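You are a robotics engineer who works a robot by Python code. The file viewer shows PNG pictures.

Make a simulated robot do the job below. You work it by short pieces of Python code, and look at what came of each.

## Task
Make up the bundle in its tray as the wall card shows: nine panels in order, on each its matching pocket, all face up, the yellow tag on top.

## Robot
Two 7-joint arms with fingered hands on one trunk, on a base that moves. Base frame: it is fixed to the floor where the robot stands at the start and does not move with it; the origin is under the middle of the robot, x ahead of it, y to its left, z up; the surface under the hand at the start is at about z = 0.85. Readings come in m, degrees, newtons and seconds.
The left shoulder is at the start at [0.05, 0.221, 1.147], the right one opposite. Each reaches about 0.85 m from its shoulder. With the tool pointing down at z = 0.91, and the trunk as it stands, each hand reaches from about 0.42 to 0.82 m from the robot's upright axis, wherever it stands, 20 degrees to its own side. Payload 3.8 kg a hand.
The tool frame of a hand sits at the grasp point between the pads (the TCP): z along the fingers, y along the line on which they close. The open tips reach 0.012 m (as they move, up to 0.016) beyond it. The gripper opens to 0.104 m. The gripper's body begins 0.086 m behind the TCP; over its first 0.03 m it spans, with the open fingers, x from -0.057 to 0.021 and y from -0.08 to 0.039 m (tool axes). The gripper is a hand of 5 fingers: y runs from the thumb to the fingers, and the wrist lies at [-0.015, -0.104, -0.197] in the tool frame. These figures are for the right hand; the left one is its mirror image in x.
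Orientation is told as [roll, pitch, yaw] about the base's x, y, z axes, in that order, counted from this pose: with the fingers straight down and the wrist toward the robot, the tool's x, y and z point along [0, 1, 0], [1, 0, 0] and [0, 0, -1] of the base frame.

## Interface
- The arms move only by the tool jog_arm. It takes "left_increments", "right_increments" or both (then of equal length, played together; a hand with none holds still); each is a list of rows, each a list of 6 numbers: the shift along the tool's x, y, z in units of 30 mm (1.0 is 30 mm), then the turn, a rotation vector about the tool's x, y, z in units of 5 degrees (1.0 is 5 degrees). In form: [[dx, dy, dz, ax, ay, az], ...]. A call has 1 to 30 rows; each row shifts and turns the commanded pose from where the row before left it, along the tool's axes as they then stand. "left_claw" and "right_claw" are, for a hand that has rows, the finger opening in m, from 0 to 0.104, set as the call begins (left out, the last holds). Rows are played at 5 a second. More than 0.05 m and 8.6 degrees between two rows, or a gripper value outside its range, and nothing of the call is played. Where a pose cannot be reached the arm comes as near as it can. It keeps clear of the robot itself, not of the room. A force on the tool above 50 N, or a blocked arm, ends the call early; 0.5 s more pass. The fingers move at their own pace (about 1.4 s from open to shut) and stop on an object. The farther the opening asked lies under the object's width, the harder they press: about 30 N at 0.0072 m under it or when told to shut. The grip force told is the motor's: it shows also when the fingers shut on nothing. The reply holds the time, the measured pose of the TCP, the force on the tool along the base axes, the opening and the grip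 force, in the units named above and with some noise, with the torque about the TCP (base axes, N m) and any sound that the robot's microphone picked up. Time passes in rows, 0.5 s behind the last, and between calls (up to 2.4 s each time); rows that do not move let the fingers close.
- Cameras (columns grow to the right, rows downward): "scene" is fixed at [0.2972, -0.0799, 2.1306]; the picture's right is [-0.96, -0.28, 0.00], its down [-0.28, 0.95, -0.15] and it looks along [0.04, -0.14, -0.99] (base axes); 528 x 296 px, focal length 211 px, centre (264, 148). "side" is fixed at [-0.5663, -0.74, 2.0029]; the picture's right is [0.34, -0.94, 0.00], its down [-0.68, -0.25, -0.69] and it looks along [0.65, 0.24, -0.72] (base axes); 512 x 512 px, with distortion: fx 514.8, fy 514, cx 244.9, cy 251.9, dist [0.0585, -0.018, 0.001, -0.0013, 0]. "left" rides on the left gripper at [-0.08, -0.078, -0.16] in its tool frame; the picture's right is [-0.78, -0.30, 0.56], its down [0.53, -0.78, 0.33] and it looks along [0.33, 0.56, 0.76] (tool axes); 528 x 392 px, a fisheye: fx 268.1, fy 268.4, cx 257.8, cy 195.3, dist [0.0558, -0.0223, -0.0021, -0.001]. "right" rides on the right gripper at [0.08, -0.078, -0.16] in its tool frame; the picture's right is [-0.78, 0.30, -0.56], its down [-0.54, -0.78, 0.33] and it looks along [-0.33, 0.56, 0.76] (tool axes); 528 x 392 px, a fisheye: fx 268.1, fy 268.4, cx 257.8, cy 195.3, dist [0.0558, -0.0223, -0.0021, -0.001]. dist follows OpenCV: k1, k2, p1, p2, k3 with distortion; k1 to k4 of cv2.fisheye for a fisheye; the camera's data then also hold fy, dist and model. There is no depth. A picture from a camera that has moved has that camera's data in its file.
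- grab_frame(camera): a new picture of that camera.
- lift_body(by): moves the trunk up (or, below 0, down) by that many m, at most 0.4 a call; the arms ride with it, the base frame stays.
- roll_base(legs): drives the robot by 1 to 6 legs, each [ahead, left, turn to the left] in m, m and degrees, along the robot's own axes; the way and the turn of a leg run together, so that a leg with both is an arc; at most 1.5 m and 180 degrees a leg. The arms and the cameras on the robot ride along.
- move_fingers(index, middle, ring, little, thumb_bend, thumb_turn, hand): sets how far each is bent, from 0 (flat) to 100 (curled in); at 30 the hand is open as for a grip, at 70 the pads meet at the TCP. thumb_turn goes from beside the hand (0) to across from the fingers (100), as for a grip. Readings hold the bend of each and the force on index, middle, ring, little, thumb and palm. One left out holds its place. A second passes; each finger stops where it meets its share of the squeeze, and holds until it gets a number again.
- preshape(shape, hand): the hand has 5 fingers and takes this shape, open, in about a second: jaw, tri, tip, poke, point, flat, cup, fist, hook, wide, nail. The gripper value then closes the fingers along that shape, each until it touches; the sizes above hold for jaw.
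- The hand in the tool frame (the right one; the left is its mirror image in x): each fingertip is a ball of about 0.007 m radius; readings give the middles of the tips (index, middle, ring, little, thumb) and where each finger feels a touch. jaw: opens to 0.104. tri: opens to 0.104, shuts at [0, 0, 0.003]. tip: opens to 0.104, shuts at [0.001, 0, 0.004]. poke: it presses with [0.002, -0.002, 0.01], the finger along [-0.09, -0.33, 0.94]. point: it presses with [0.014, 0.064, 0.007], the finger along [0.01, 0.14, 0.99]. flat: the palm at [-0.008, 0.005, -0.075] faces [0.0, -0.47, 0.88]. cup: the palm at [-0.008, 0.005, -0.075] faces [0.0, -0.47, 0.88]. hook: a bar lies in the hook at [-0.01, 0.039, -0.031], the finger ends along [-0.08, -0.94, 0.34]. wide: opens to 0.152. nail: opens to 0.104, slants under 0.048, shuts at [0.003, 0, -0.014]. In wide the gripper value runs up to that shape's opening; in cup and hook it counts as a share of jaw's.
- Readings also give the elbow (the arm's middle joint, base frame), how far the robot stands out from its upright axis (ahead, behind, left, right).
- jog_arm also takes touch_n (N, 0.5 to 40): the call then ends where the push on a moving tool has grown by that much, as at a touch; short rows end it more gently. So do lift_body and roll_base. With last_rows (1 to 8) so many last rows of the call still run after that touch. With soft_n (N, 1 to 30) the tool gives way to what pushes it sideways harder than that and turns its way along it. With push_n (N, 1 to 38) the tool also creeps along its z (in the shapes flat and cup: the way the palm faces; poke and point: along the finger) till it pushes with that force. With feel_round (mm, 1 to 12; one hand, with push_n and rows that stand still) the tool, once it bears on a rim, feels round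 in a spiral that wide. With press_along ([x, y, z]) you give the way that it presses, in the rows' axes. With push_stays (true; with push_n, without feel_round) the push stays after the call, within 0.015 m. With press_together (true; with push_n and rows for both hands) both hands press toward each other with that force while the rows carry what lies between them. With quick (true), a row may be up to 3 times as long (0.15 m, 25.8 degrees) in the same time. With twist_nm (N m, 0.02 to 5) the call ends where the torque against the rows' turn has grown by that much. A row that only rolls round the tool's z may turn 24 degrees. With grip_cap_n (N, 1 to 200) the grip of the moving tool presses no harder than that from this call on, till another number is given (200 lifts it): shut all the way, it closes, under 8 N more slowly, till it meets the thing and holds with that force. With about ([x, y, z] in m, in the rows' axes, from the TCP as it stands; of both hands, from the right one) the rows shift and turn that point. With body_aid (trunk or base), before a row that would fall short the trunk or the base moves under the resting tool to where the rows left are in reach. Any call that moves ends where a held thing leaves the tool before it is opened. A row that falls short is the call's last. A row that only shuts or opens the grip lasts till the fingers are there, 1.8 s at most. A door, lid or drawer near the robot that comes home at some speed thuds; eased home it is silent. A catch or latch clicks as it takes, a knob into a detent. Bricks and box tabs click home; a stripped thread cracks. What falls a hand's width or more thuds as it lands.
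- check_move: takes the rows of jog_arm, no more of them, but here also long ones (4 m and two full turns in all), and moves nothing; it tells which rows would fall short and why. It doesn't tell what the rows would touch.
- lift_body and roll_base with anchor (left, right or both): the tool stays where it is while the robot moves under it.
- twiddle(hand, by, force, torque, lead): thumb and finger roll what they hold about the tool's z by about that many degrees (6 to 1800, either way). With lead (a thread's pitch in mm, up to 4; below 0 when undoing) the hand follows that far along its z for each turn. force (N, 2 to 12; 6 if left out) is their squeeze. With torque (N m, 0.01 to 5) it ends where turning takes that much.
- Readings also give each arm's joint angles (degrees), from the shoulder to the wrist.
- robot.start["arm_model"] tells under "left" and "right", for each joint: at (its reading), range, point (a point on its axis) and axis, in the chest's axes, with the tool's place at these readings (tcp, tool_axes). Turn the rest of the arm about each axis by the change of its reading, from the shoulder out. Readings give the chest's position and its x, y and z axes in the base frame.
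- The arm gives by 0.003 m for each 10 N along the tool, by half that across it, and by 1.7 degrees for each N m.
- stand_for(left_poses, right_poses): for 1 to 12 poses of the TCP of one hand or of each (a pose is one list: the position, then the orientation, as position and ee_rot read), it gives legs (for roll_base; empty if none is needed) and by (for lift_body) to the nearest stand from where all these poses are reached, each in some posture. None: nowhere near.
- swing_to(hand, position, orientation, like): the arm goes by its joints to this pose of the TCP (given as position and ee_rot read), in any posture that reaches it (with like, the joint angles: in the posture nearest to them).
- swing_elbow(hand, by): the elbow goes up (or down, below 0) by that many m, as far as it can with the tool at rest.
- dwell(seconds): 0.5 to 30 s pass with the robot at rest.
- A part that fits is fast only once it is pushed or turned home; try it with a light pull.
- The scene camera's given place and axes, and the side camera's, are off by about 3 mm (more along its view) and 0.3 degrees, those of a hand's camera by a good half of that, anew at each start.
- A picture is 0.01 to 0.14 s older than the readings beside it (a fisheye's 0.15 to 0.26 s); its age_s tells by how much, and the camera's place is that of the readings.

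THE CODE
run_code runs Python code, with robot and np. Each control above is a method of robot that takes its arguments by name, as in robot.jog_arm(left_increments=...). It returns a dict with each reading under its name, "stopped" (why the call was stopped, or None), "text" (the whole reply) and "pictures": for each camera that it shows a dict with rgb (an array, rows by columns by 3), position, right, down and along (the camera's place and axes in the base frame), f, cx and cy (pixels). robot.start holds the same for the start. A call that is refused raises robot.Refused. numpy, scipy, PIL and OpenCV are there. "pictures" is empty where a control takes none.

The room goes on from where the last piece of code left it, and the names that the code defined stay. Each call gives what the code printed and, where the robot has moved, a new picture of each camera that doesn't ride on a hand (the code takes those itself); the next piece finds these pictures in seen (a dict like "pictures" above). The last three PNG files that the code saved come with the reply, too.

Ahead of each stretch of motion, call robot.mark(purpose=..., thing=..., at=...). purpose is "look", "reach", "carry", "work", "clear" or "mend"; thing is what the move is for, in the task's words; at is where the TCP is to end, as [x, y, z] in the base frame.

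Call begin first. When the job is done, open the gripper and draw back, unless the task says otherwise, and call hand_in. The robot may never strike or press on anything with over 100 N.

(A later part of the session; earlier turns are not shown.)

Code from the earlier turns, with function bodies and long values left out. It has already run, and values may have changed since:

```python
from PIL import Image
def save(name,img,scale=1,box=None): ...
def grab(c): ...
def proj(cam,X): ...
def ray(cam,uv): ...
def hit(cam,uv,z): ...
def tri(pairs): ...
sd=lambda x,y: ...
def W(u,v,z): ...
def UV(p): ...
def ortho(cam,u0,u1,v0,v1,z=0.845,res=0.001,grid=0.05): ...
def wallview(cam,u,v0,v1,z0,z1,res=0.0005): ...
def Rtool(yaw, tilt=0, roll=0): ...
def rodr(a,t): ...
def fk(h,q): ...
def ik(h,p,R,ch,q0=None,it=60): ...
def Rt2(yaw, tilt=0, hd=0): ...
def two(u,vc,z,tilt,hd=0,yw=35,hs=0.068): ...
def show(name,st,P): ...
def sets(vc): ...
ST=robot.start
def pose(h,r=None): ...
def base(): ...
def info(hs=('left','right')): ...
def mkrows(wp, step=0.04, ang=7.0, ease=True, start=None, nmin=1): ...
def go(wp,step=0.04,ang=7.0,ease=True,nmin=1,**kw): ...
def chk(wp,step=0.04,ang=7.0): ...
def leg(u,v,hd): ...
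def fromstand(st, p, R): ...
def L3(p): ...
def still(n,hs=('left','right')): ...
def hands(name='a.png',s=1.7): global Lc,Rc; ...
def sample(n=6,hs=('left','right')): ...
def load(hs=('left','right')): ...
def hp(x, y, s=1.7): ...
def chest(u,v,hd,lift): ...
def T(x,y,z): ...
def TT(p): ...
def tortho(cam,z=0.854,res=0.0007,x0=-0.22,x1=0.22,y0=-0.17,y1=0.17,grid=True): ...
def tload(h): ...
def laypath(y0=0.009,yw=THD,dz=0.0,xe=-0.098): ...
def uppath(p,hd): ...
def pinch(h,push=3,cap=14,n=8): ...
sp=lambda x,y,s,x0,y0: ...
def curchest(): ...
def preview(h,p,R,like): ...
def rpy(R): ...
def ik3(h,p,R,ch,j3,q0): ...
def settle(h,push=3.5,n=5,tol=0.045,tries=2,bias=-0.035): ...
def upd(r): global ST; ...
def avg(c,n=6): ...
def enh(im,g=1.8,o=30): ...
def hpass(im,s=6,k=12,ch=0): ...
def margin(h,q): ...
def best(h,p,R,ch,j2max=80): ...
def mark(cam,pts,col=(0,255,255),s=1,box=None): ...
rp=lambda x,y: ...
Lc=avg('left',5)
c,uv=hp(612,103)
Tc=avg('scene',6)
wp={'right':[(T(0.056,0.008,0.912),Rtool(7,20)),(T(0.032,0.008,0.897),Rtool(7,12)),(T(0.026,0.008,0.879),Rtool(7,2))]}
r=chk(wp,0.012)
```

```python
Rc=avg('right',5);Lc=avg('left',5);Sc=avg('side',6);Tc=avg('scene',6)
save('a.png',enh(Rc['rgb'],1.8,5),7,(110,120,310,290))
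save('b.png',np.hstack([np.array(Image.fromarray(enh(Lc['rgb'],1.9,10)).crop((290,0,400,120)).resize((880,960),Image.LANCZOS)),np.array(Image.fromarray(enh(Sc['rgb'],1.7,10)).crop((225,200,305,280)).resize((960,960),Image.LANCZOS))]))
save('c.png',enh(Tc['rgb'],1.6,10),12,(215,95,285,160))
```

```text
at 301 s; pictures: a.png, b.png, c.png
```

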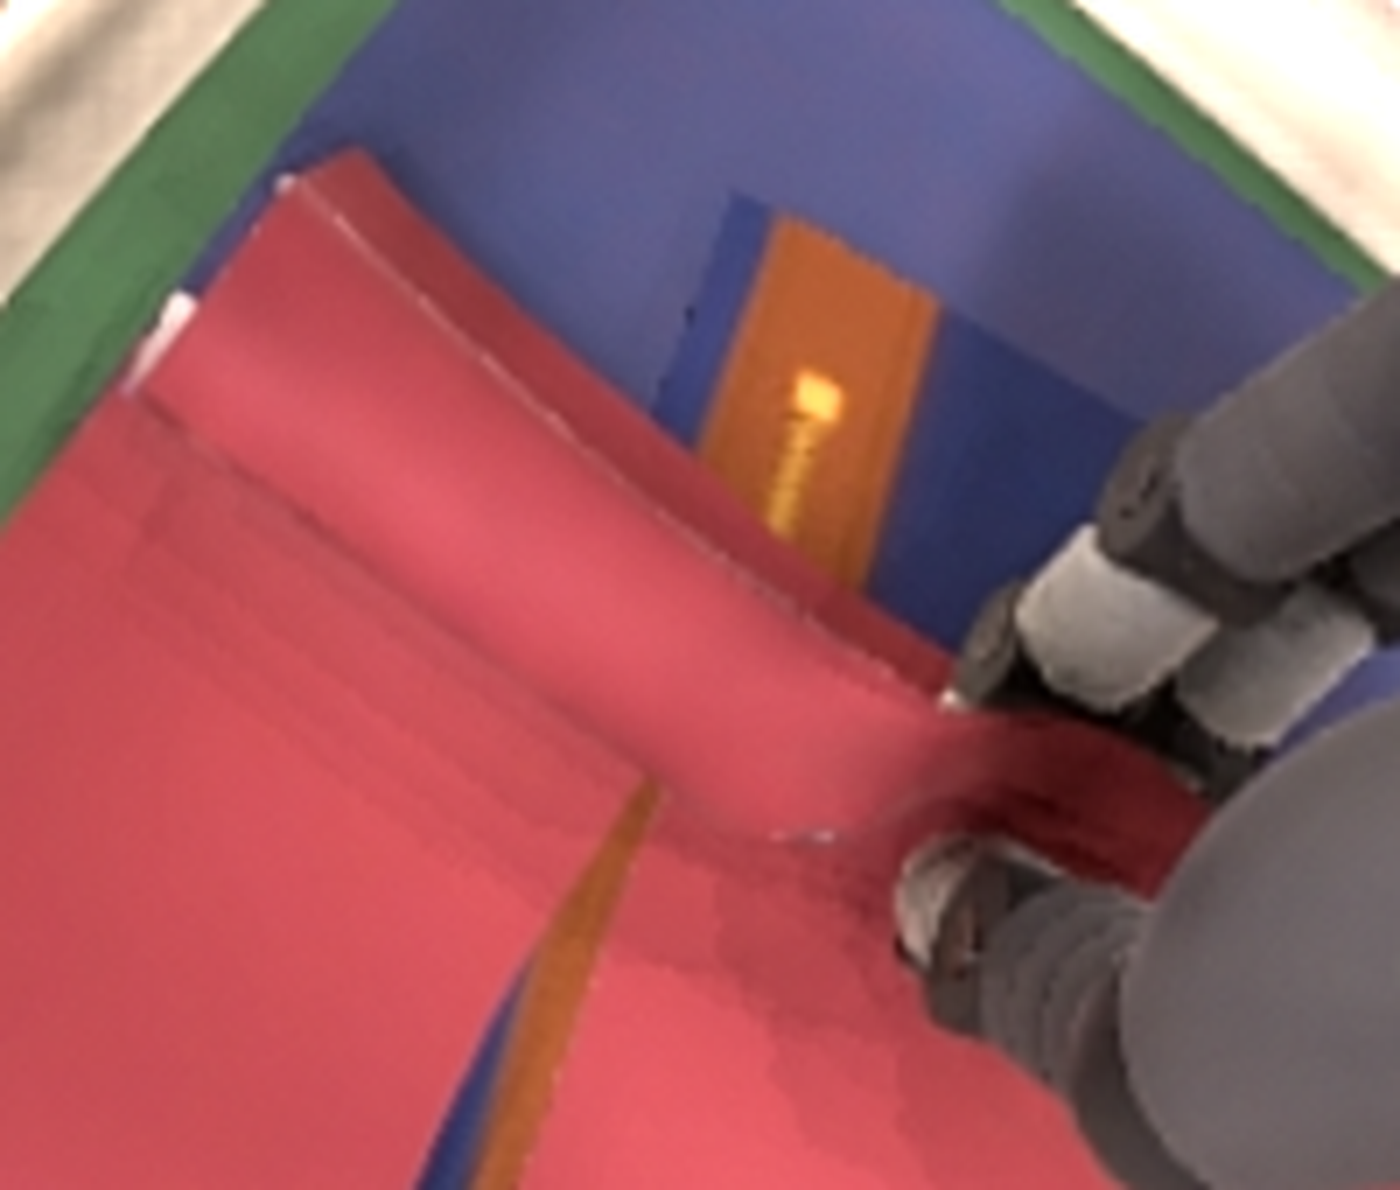

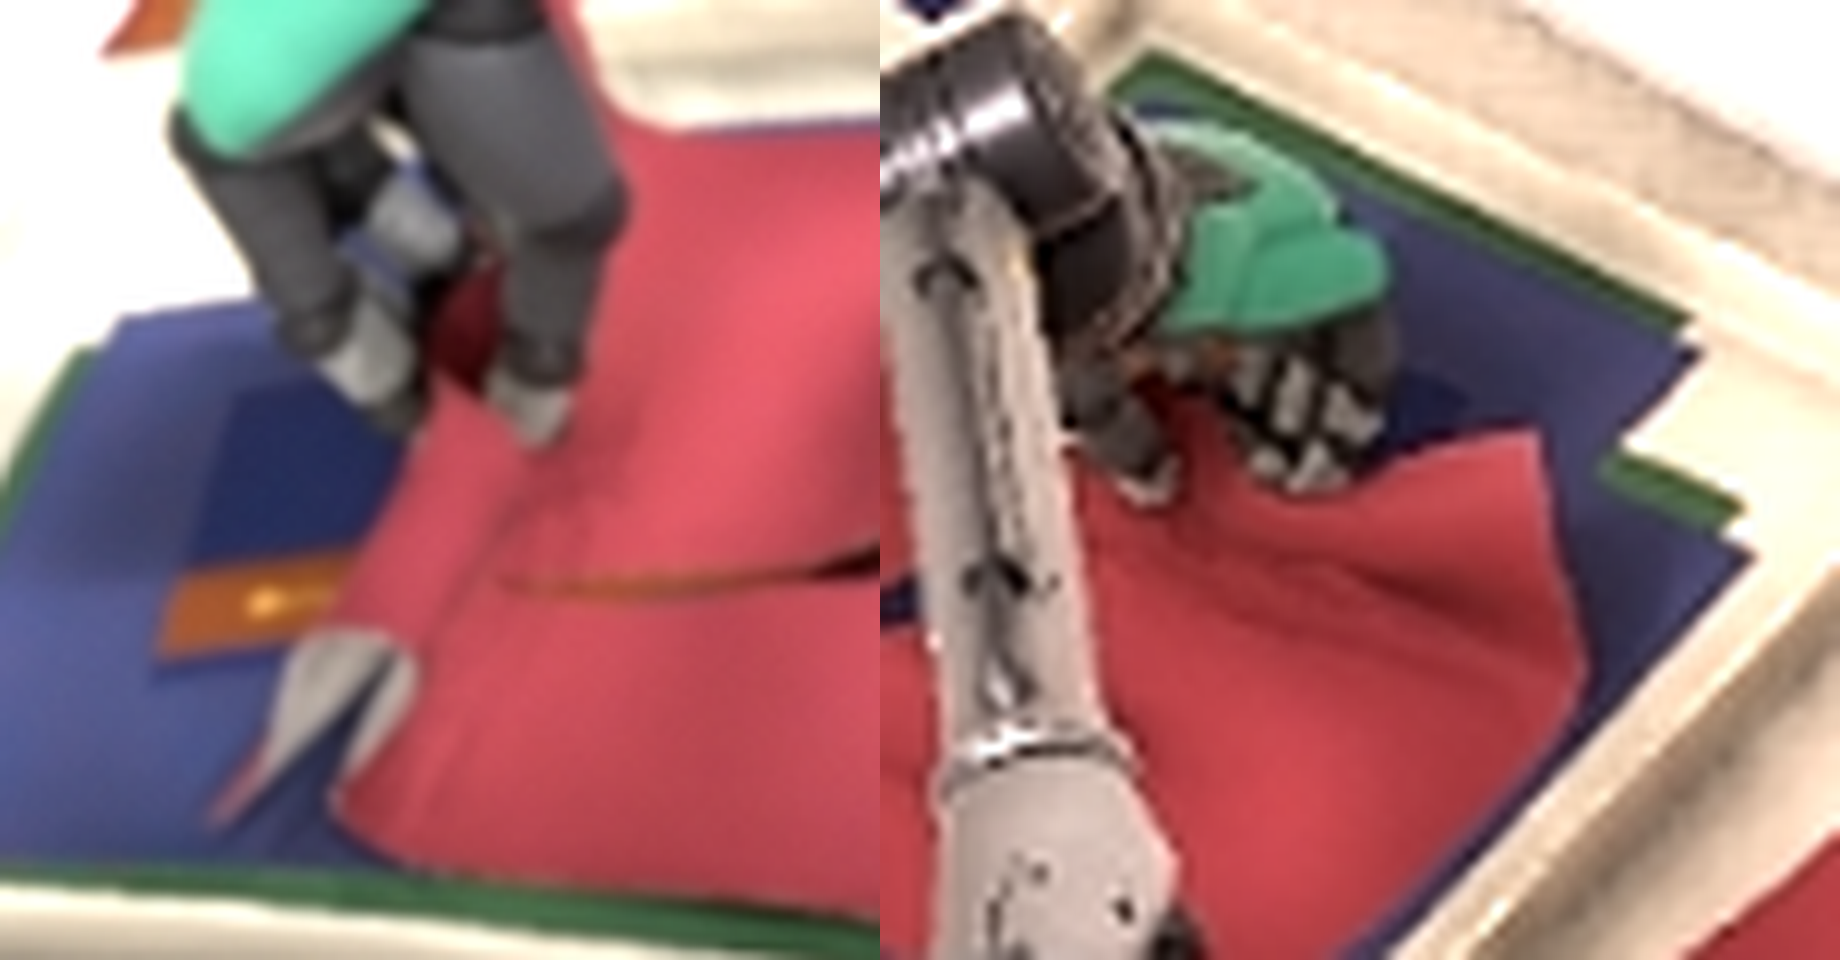

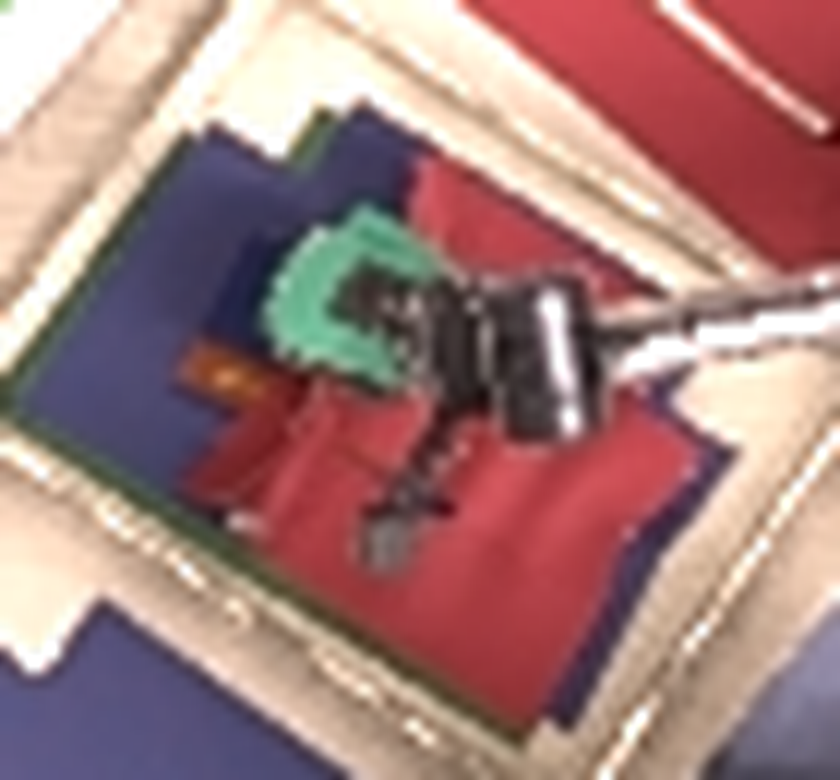

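```python
robot.mark(purpose='clear',thing='red panel 3',at=list(map(float,T(0.075,0.008,0.95))))
rows=mkrows({'right':[(T(0.058,0.008,0.877),Rtool(6,0))]},step=0.006)
rows['right_increments']+=[[0]*6]*3
upd(robot.jog_arm(**rows,right_claw=0.09))
info(['right'])
go({'right':[(T(0.066,0.008,0.90),Rtool(6,0)),(T(0.06,0.0,0.955),Rtool(6,3))]},step=0.03)
Sc=grab('side');save('b.png',Sc['rgb'],5,(150,150,340,330))
hands('a.png')
save('c.png',enh(Lc['rgb'],1.7,10),5,(240,0,528,160))
```

```text
t 302.8 base [-0.025 -0.103 -0.1  ] chest [-0.0672, -0.0812, 1.2162] [0.924, -0.3746, -0.0761]
right uvz [ 0.6378 -0.1452  0.8772] rot [-0.2 -0.2  5.8] F [-0.1, 0.2, -0.5] w 0.0895 g 0.2 ff [0.0, 0.1, 0.0, 0.0, 0.0, 0.0] q [ 69  15 -71  61  38 -59  44] el [ 0.28 -0.37  1.1 ]
at 304 s; pictures: scene, side, b.png, a.png, c.png
```

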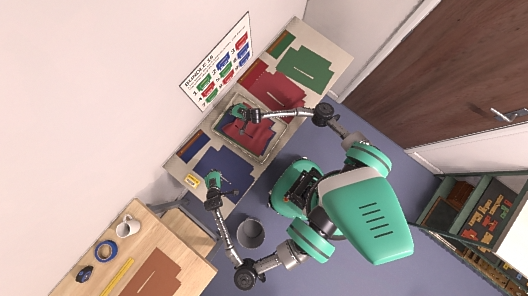

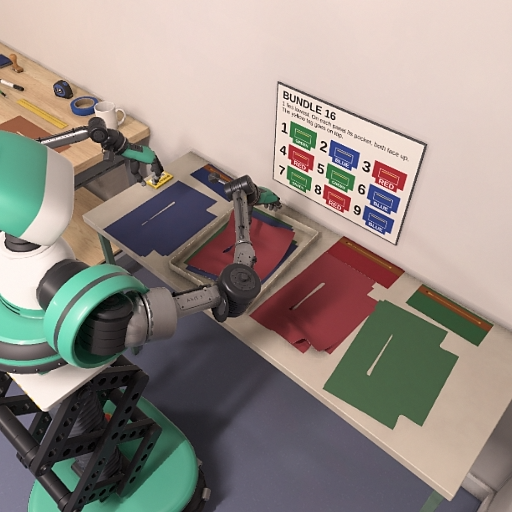

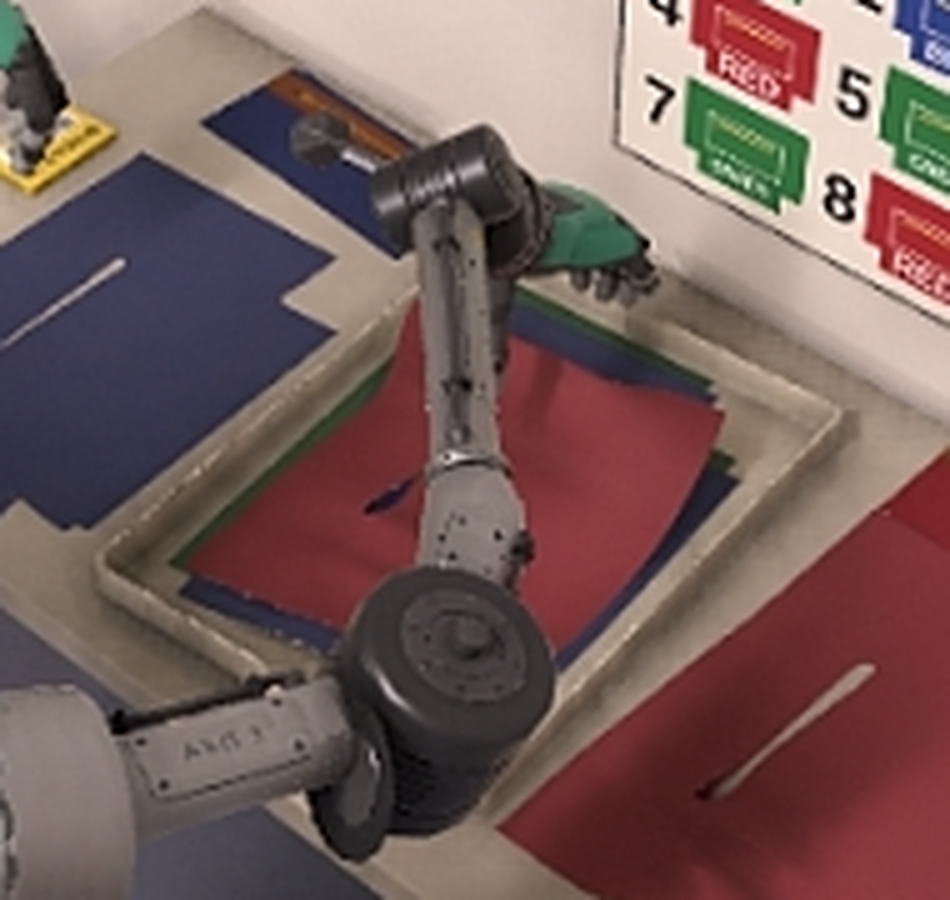

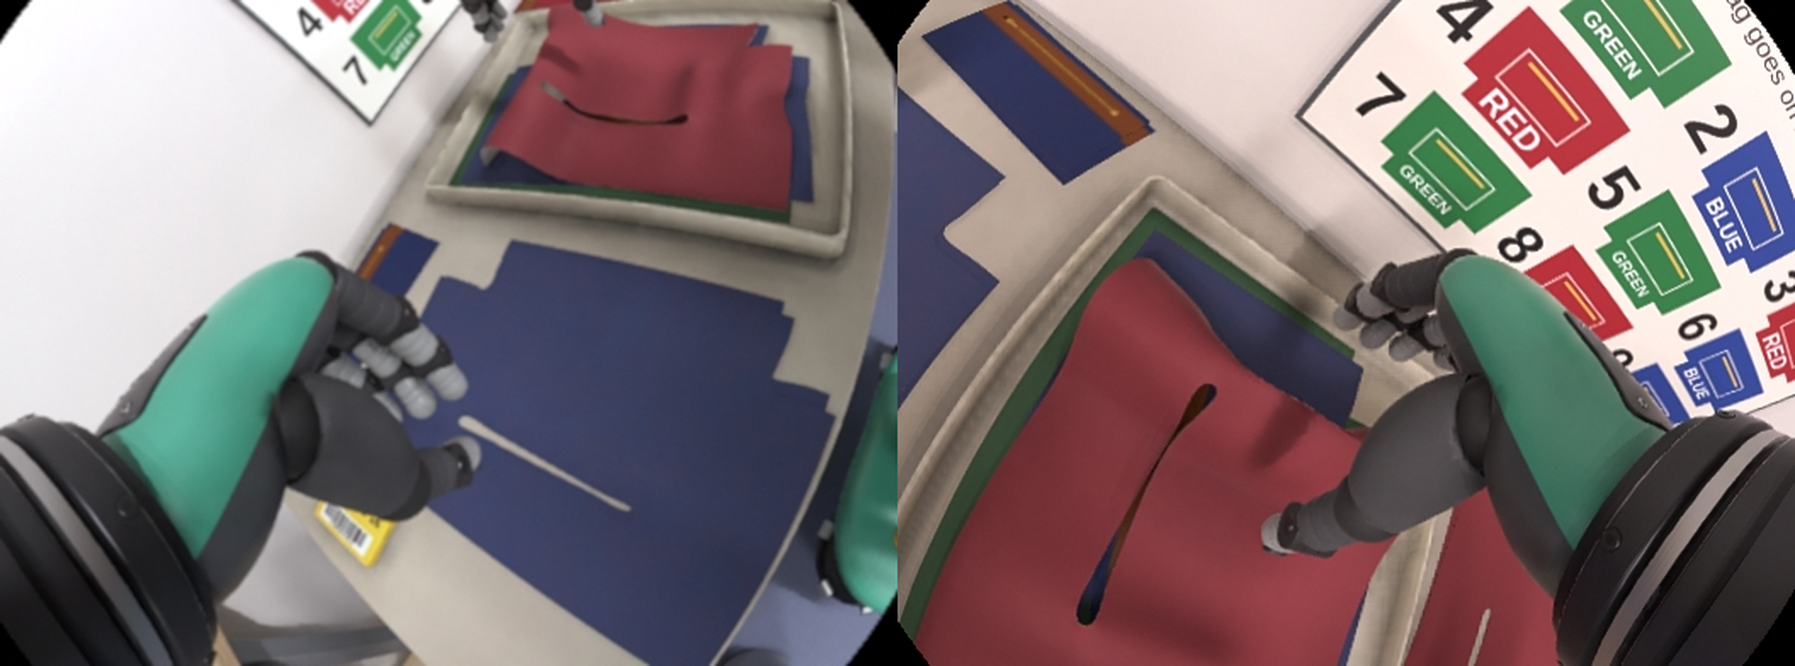

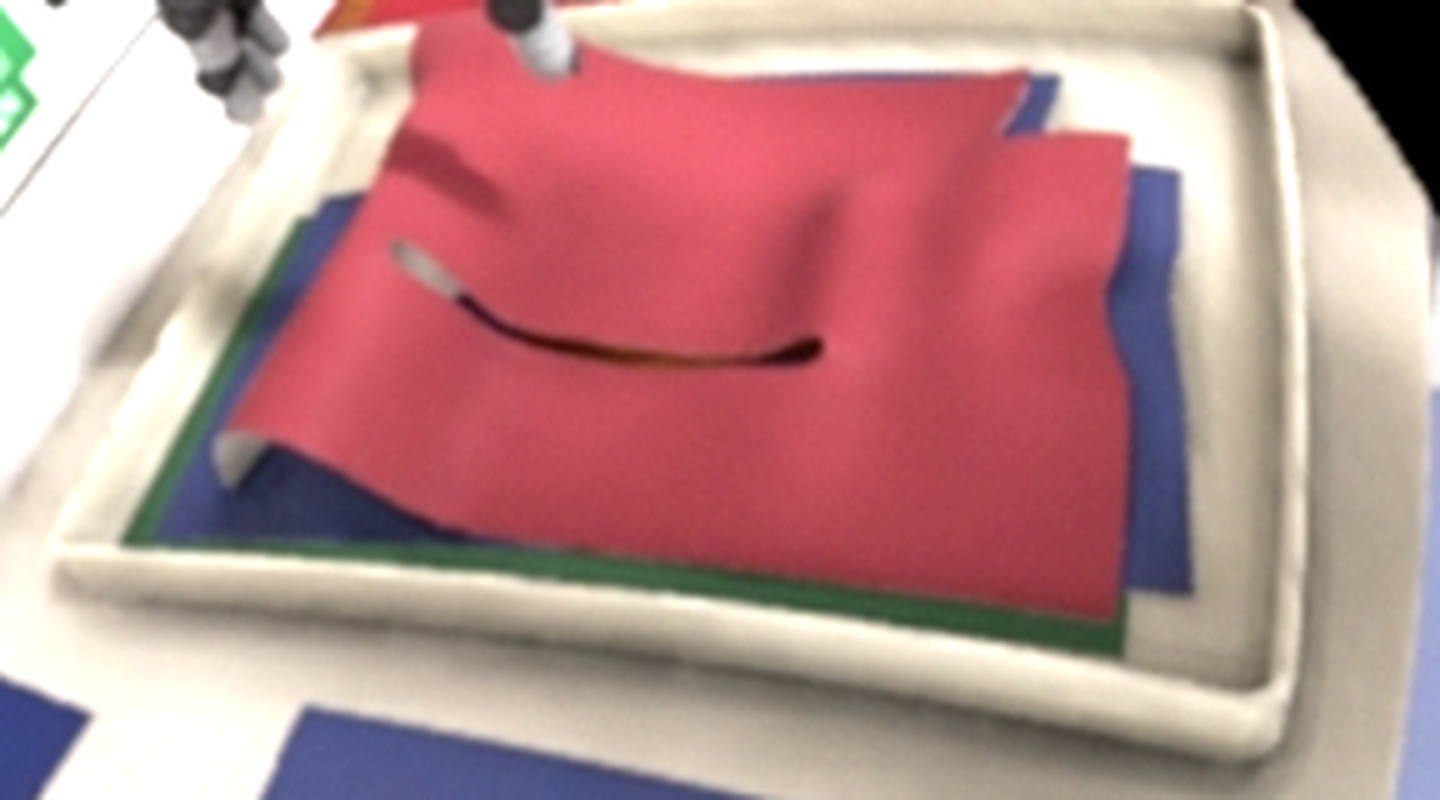

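```python
Rc=avg('right',5);Lc=avg('left',5);Sc=avg('side',6);Tc=avg('scene',6)
lp=lambda x,y,s=5,x0=240,y0=0:(Lc,(x0+(x+.5)/s-.5,y0+(y+.5)/s-.5))
for z in (0.856,0.86,0.87): print('corner',np.round(TT(hit(*lp(232,487),z)),3))
X,e=tri([lp(240,432),hp(1125,263)]);print('crest left',np.round(TT(X),3),e)
X,e=tri([lp(393,245),hp(1210,385)]);print('slit end',np.round(TT(X),3),e)
X,e=tri([lp(822,345),hp(1085,622)]);print('slit near end',np.round(TT(X),3),e)
X,e=tri([lp(425,25),sp(724,411,5,150,150)]);print('tab corner',np.round(TT(X),3),e)
save('a.png',enh(Rc['rgb'],1.8,5),5,(80,90,340,330))
save('c.png',enh(Tc['rgb'],1.6,10),12,(210,90,290,165))
```

```text
corner [0.14  0.093 0.856]
corner [0.136 0.096 0.86 ]
corner [0.125 0.103 0.87 ]
crest left [0.096 0.109 0.906] [array([-0.1, -0. ]), array([-0. ,  0.1])]
slit end [0.061 0.042 0.918] [array([ 0.3, -0. ]), array([ 0. , -0.5])]
slit near end [-0.061  0.037  0.87 ] [array([ 0., -0.]), array([-0. , -0.1])]
tab corner [ 0.11  -0.101  0.911] [array([-0.6, -0.3]), array([-0.2,  0.4])]
at 304 s; pictures: a.png, c.png
```

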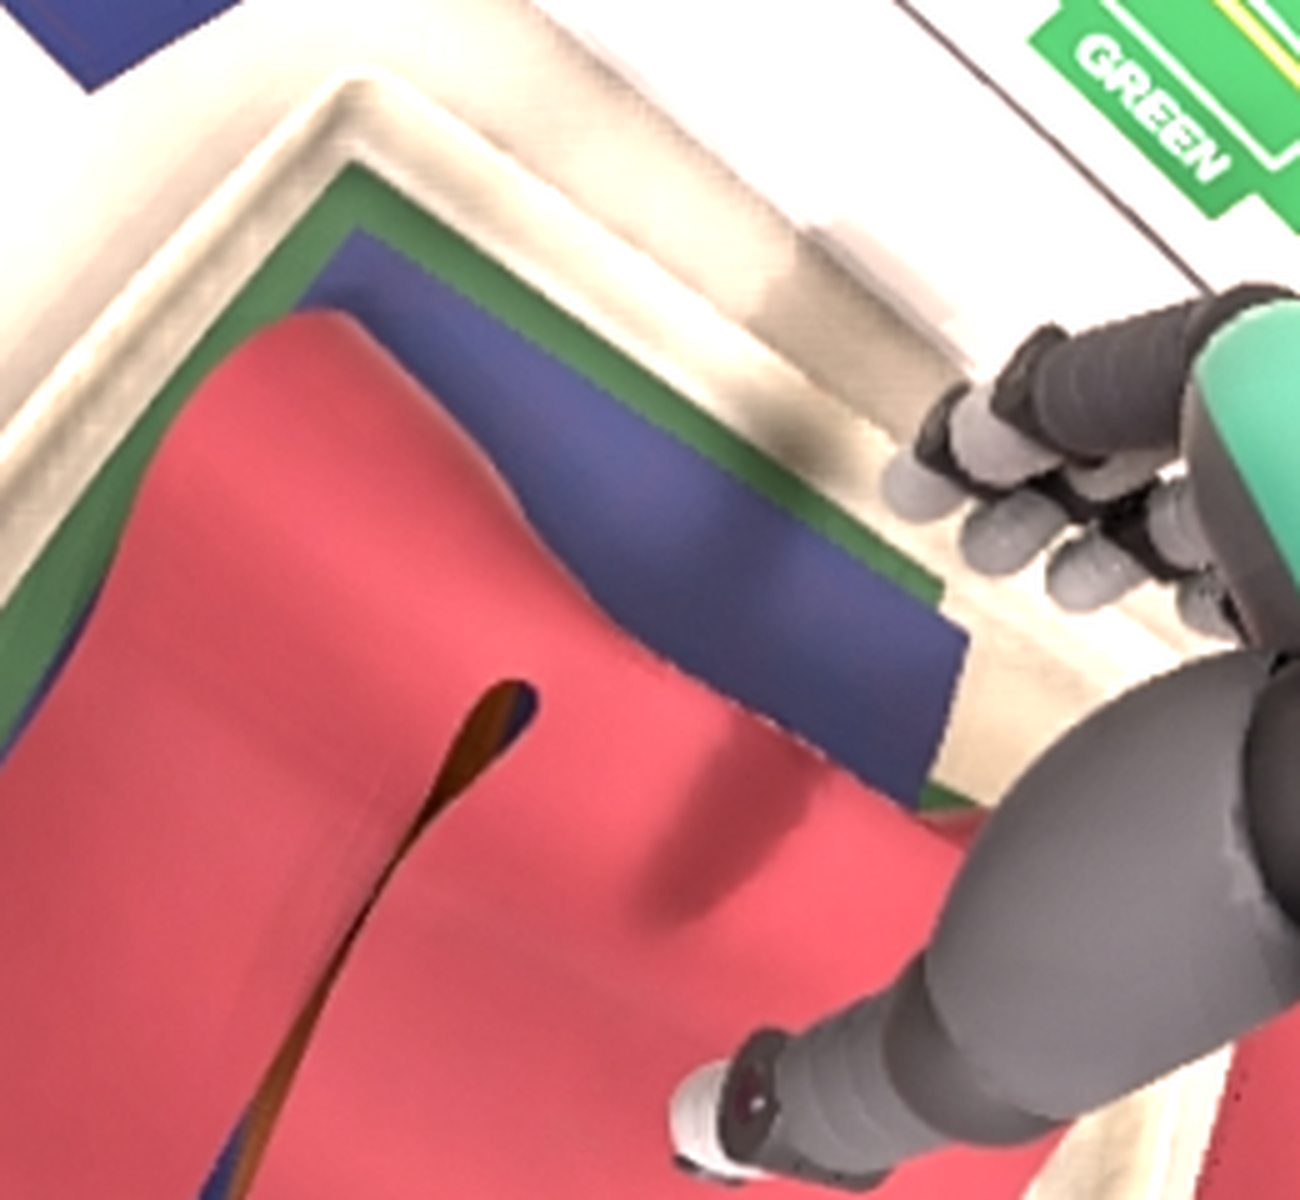

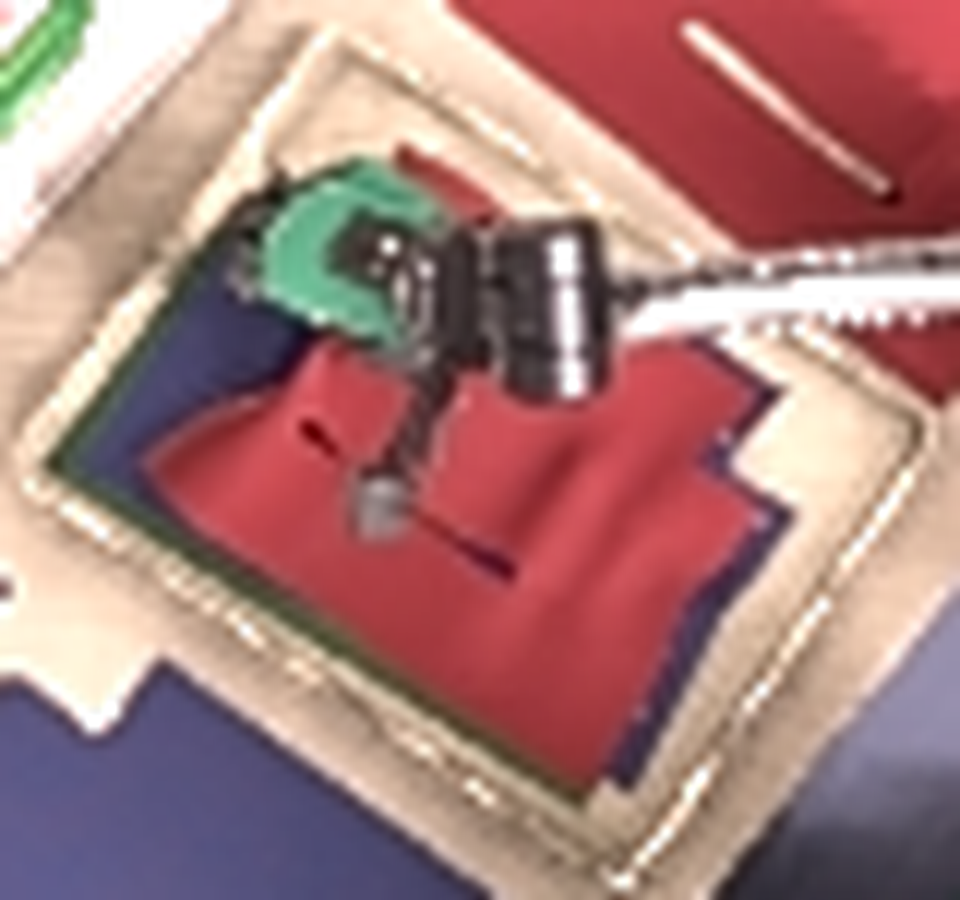

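```python
robot.mark(purpose='work',thing='red panel 3, smooth its far end',at=list(map(float,T(0.07,0.02,0.876))))
rows=mkrows({'right':[(T(0.083,0.02,0.948),Rtool(5,0))]},step=0.008)
rows['right_increments']+=[[0]*6]*1
upd(robot.jog_arm(**rows,right_claw=0.02,grip_cap_n=200))
go({'right':[(T(0.082,0.02,0.925),Rtool(5,0)),(T(0.054,0.02,0.907),Rtool(5,0)),(T(0.052,0.02,0.888),Rtool(5,0)),(T(0.068,0.02,0.877),Rtool(5,0))]},step=0.012)
info(['right'])
Sc=grab('side');save('b.png',Sc['rgb'],5,(150,150,340,330))
hands('a.png')
save('c.png',enh(Lc['rgb'],1.7,10),5,(240,0,528,160))
```

```text
t 308.4 base [-0.025 -0.103 -0.1  ] chest [-0.0665, -0.0811, 1.217] [0.924, -0.3746, -0.0769]
right uvz [ 0.6447 -0.1319  0.8779] rot [0.  0.  5.2] F [0.1, -0.5, -0.2] w 0.019 g 0.0 ff [0.0, 0.0, 0.0, 0.0, 0.0, 0.1] q [ 70  12 -71  57  39 -59  44] el [ 0.28 -0.35  1.1 ]
at 309 s; pictures: scene, side, b.png, a.png, c.png
```

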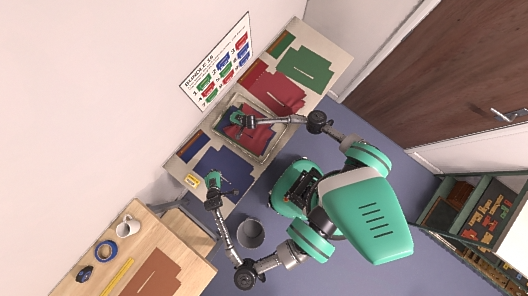

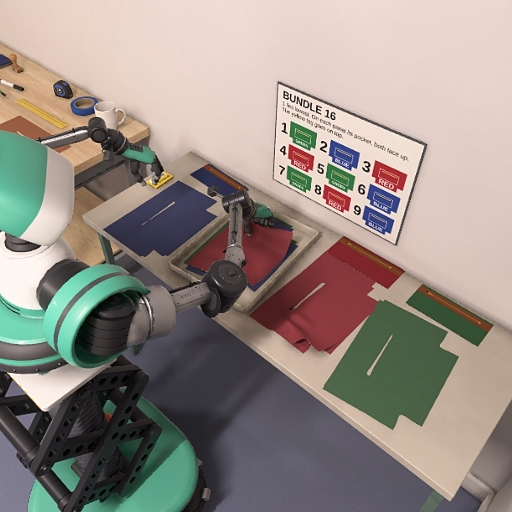

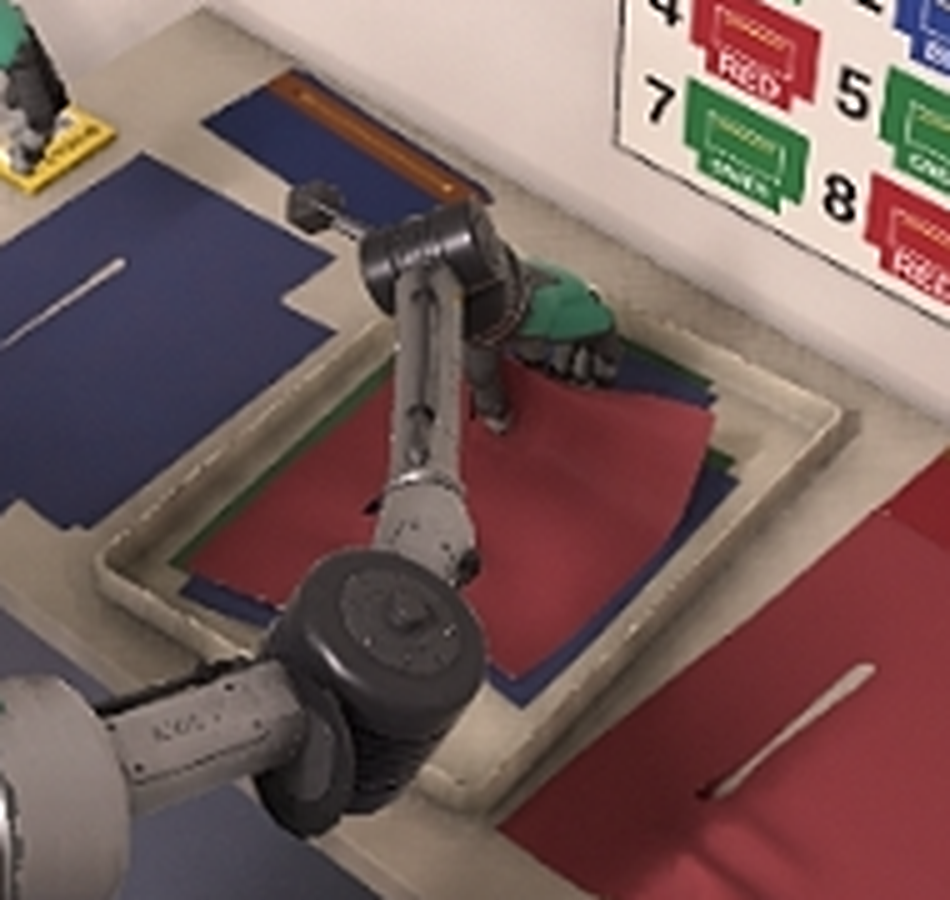

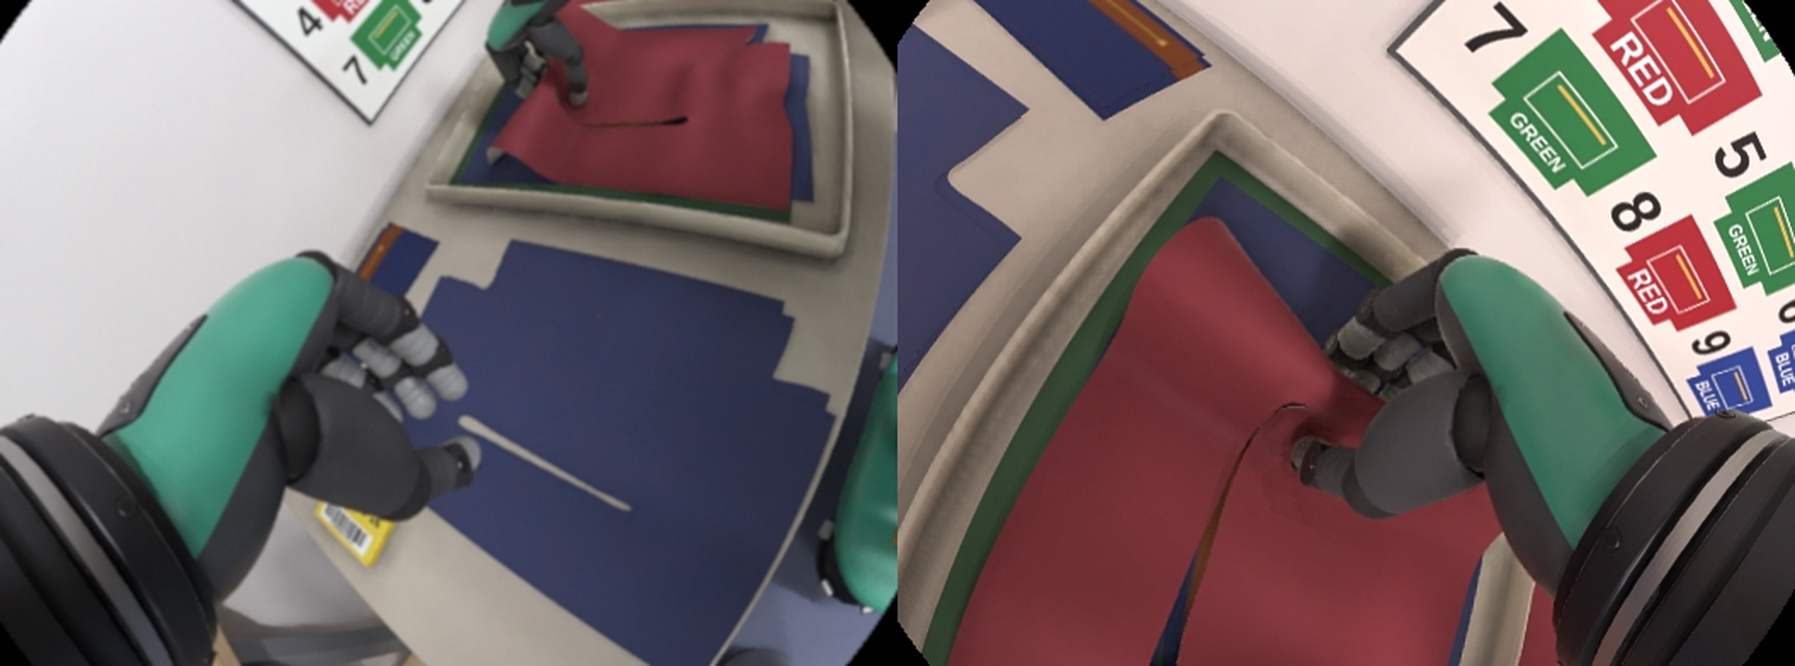

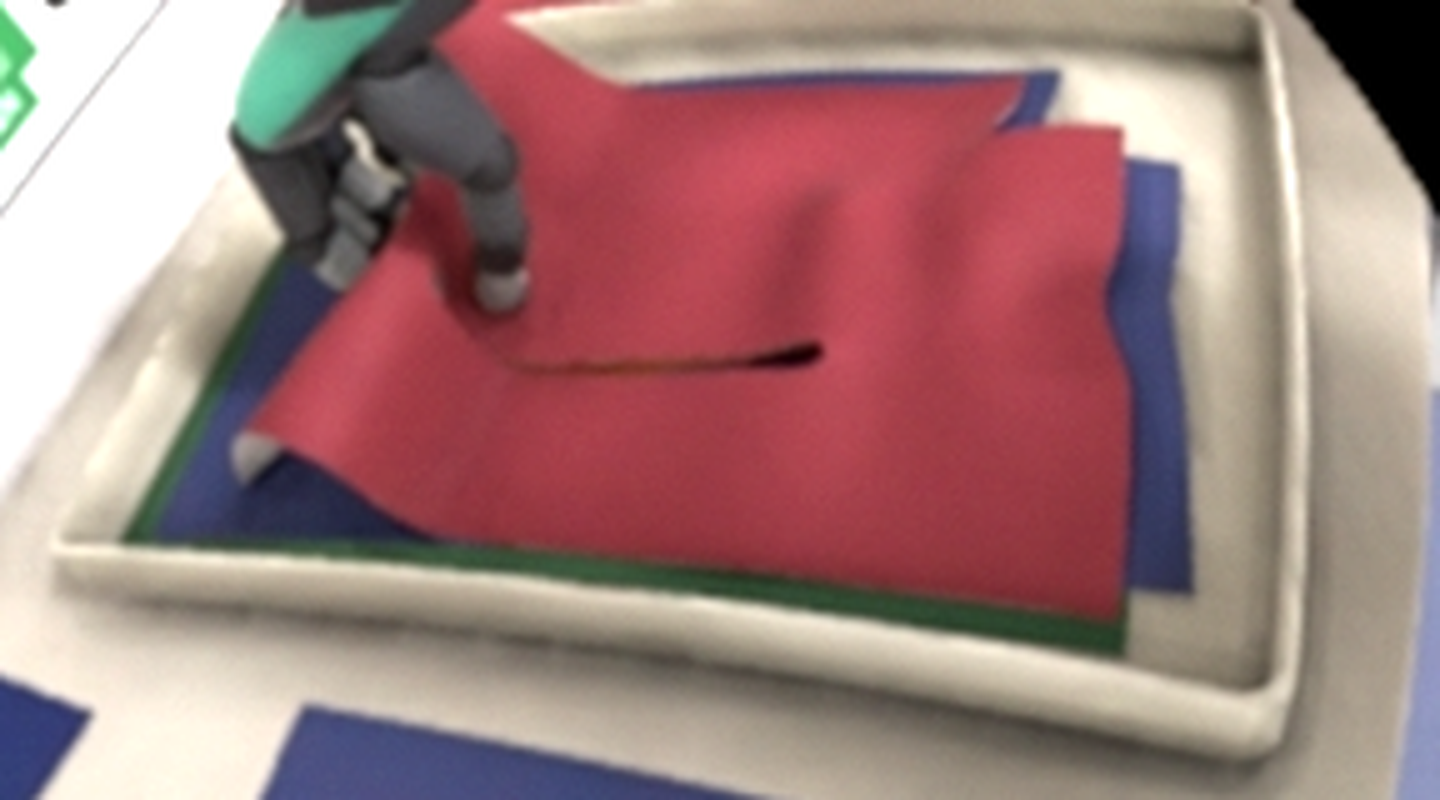

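```python
robot.mark(purpose='mend',thing='red panel 3, lay its far flap out',at=list(map(float,T(0.04,0.015,0.872))))
go({'right':[(T(0.072,0.018,0.893),Rtool(5,6))]},step=0.008,ang=3)
upd(robot.jog_arm(**still(3,['right']),right_claw=0.0,grip_cap_n=9))
print(ST['right_gripper_width'],ST['right_grasp_force'])
go({'right':[(T(0.072,0.018,0.889),Rtool(5,10)),(T(0.052,0.018,0.881),Rtool(5,9)),(T(0.040,0.018,0.873),Rtool(5,3))]},step=0.008,ang=3)
info(['right'])
Rc=avg('right',3);Lc=avg('left',3);Sc=avg('side',4)
save('a.png',enh(Rc['rgb'],1.8,5),6,(110,110,330,290))
save('b.png',np.hstack([np.array(Image.fromarray(enh(Lc['rgb'],1.9,10)).crop((270,0,380,120)).resize((880,960),Image.LANCZOS)),np.array(Image.fromarray(enh(Sc['rgb'],1.7,10)).crop((225,200,305,280)).resize((960,960),Image.LANCZOS))]))
```

```text
0.0001 2.2
t 313.3 base [-0.025 -0.103 -0.1  ] chest [-0.0668, -0.0809, 1.2171] [0.924, -0.3746, -0.0765]
right uvz [ 0.6175 -0.1359  0.8753] rot [ 0.1 -3.3  5.4] F [1.2, 0.5, 3.9] w 0.0001 g 9.2 ff [0.0, 0.0, 0.0, 0.0, 0.0, 0.1] q [ 67  19 -73  71  33 -60  52] el [ 0.27 -0.39  1.09]
at 313 s; pictures: scene, side, a.png, b.png
```

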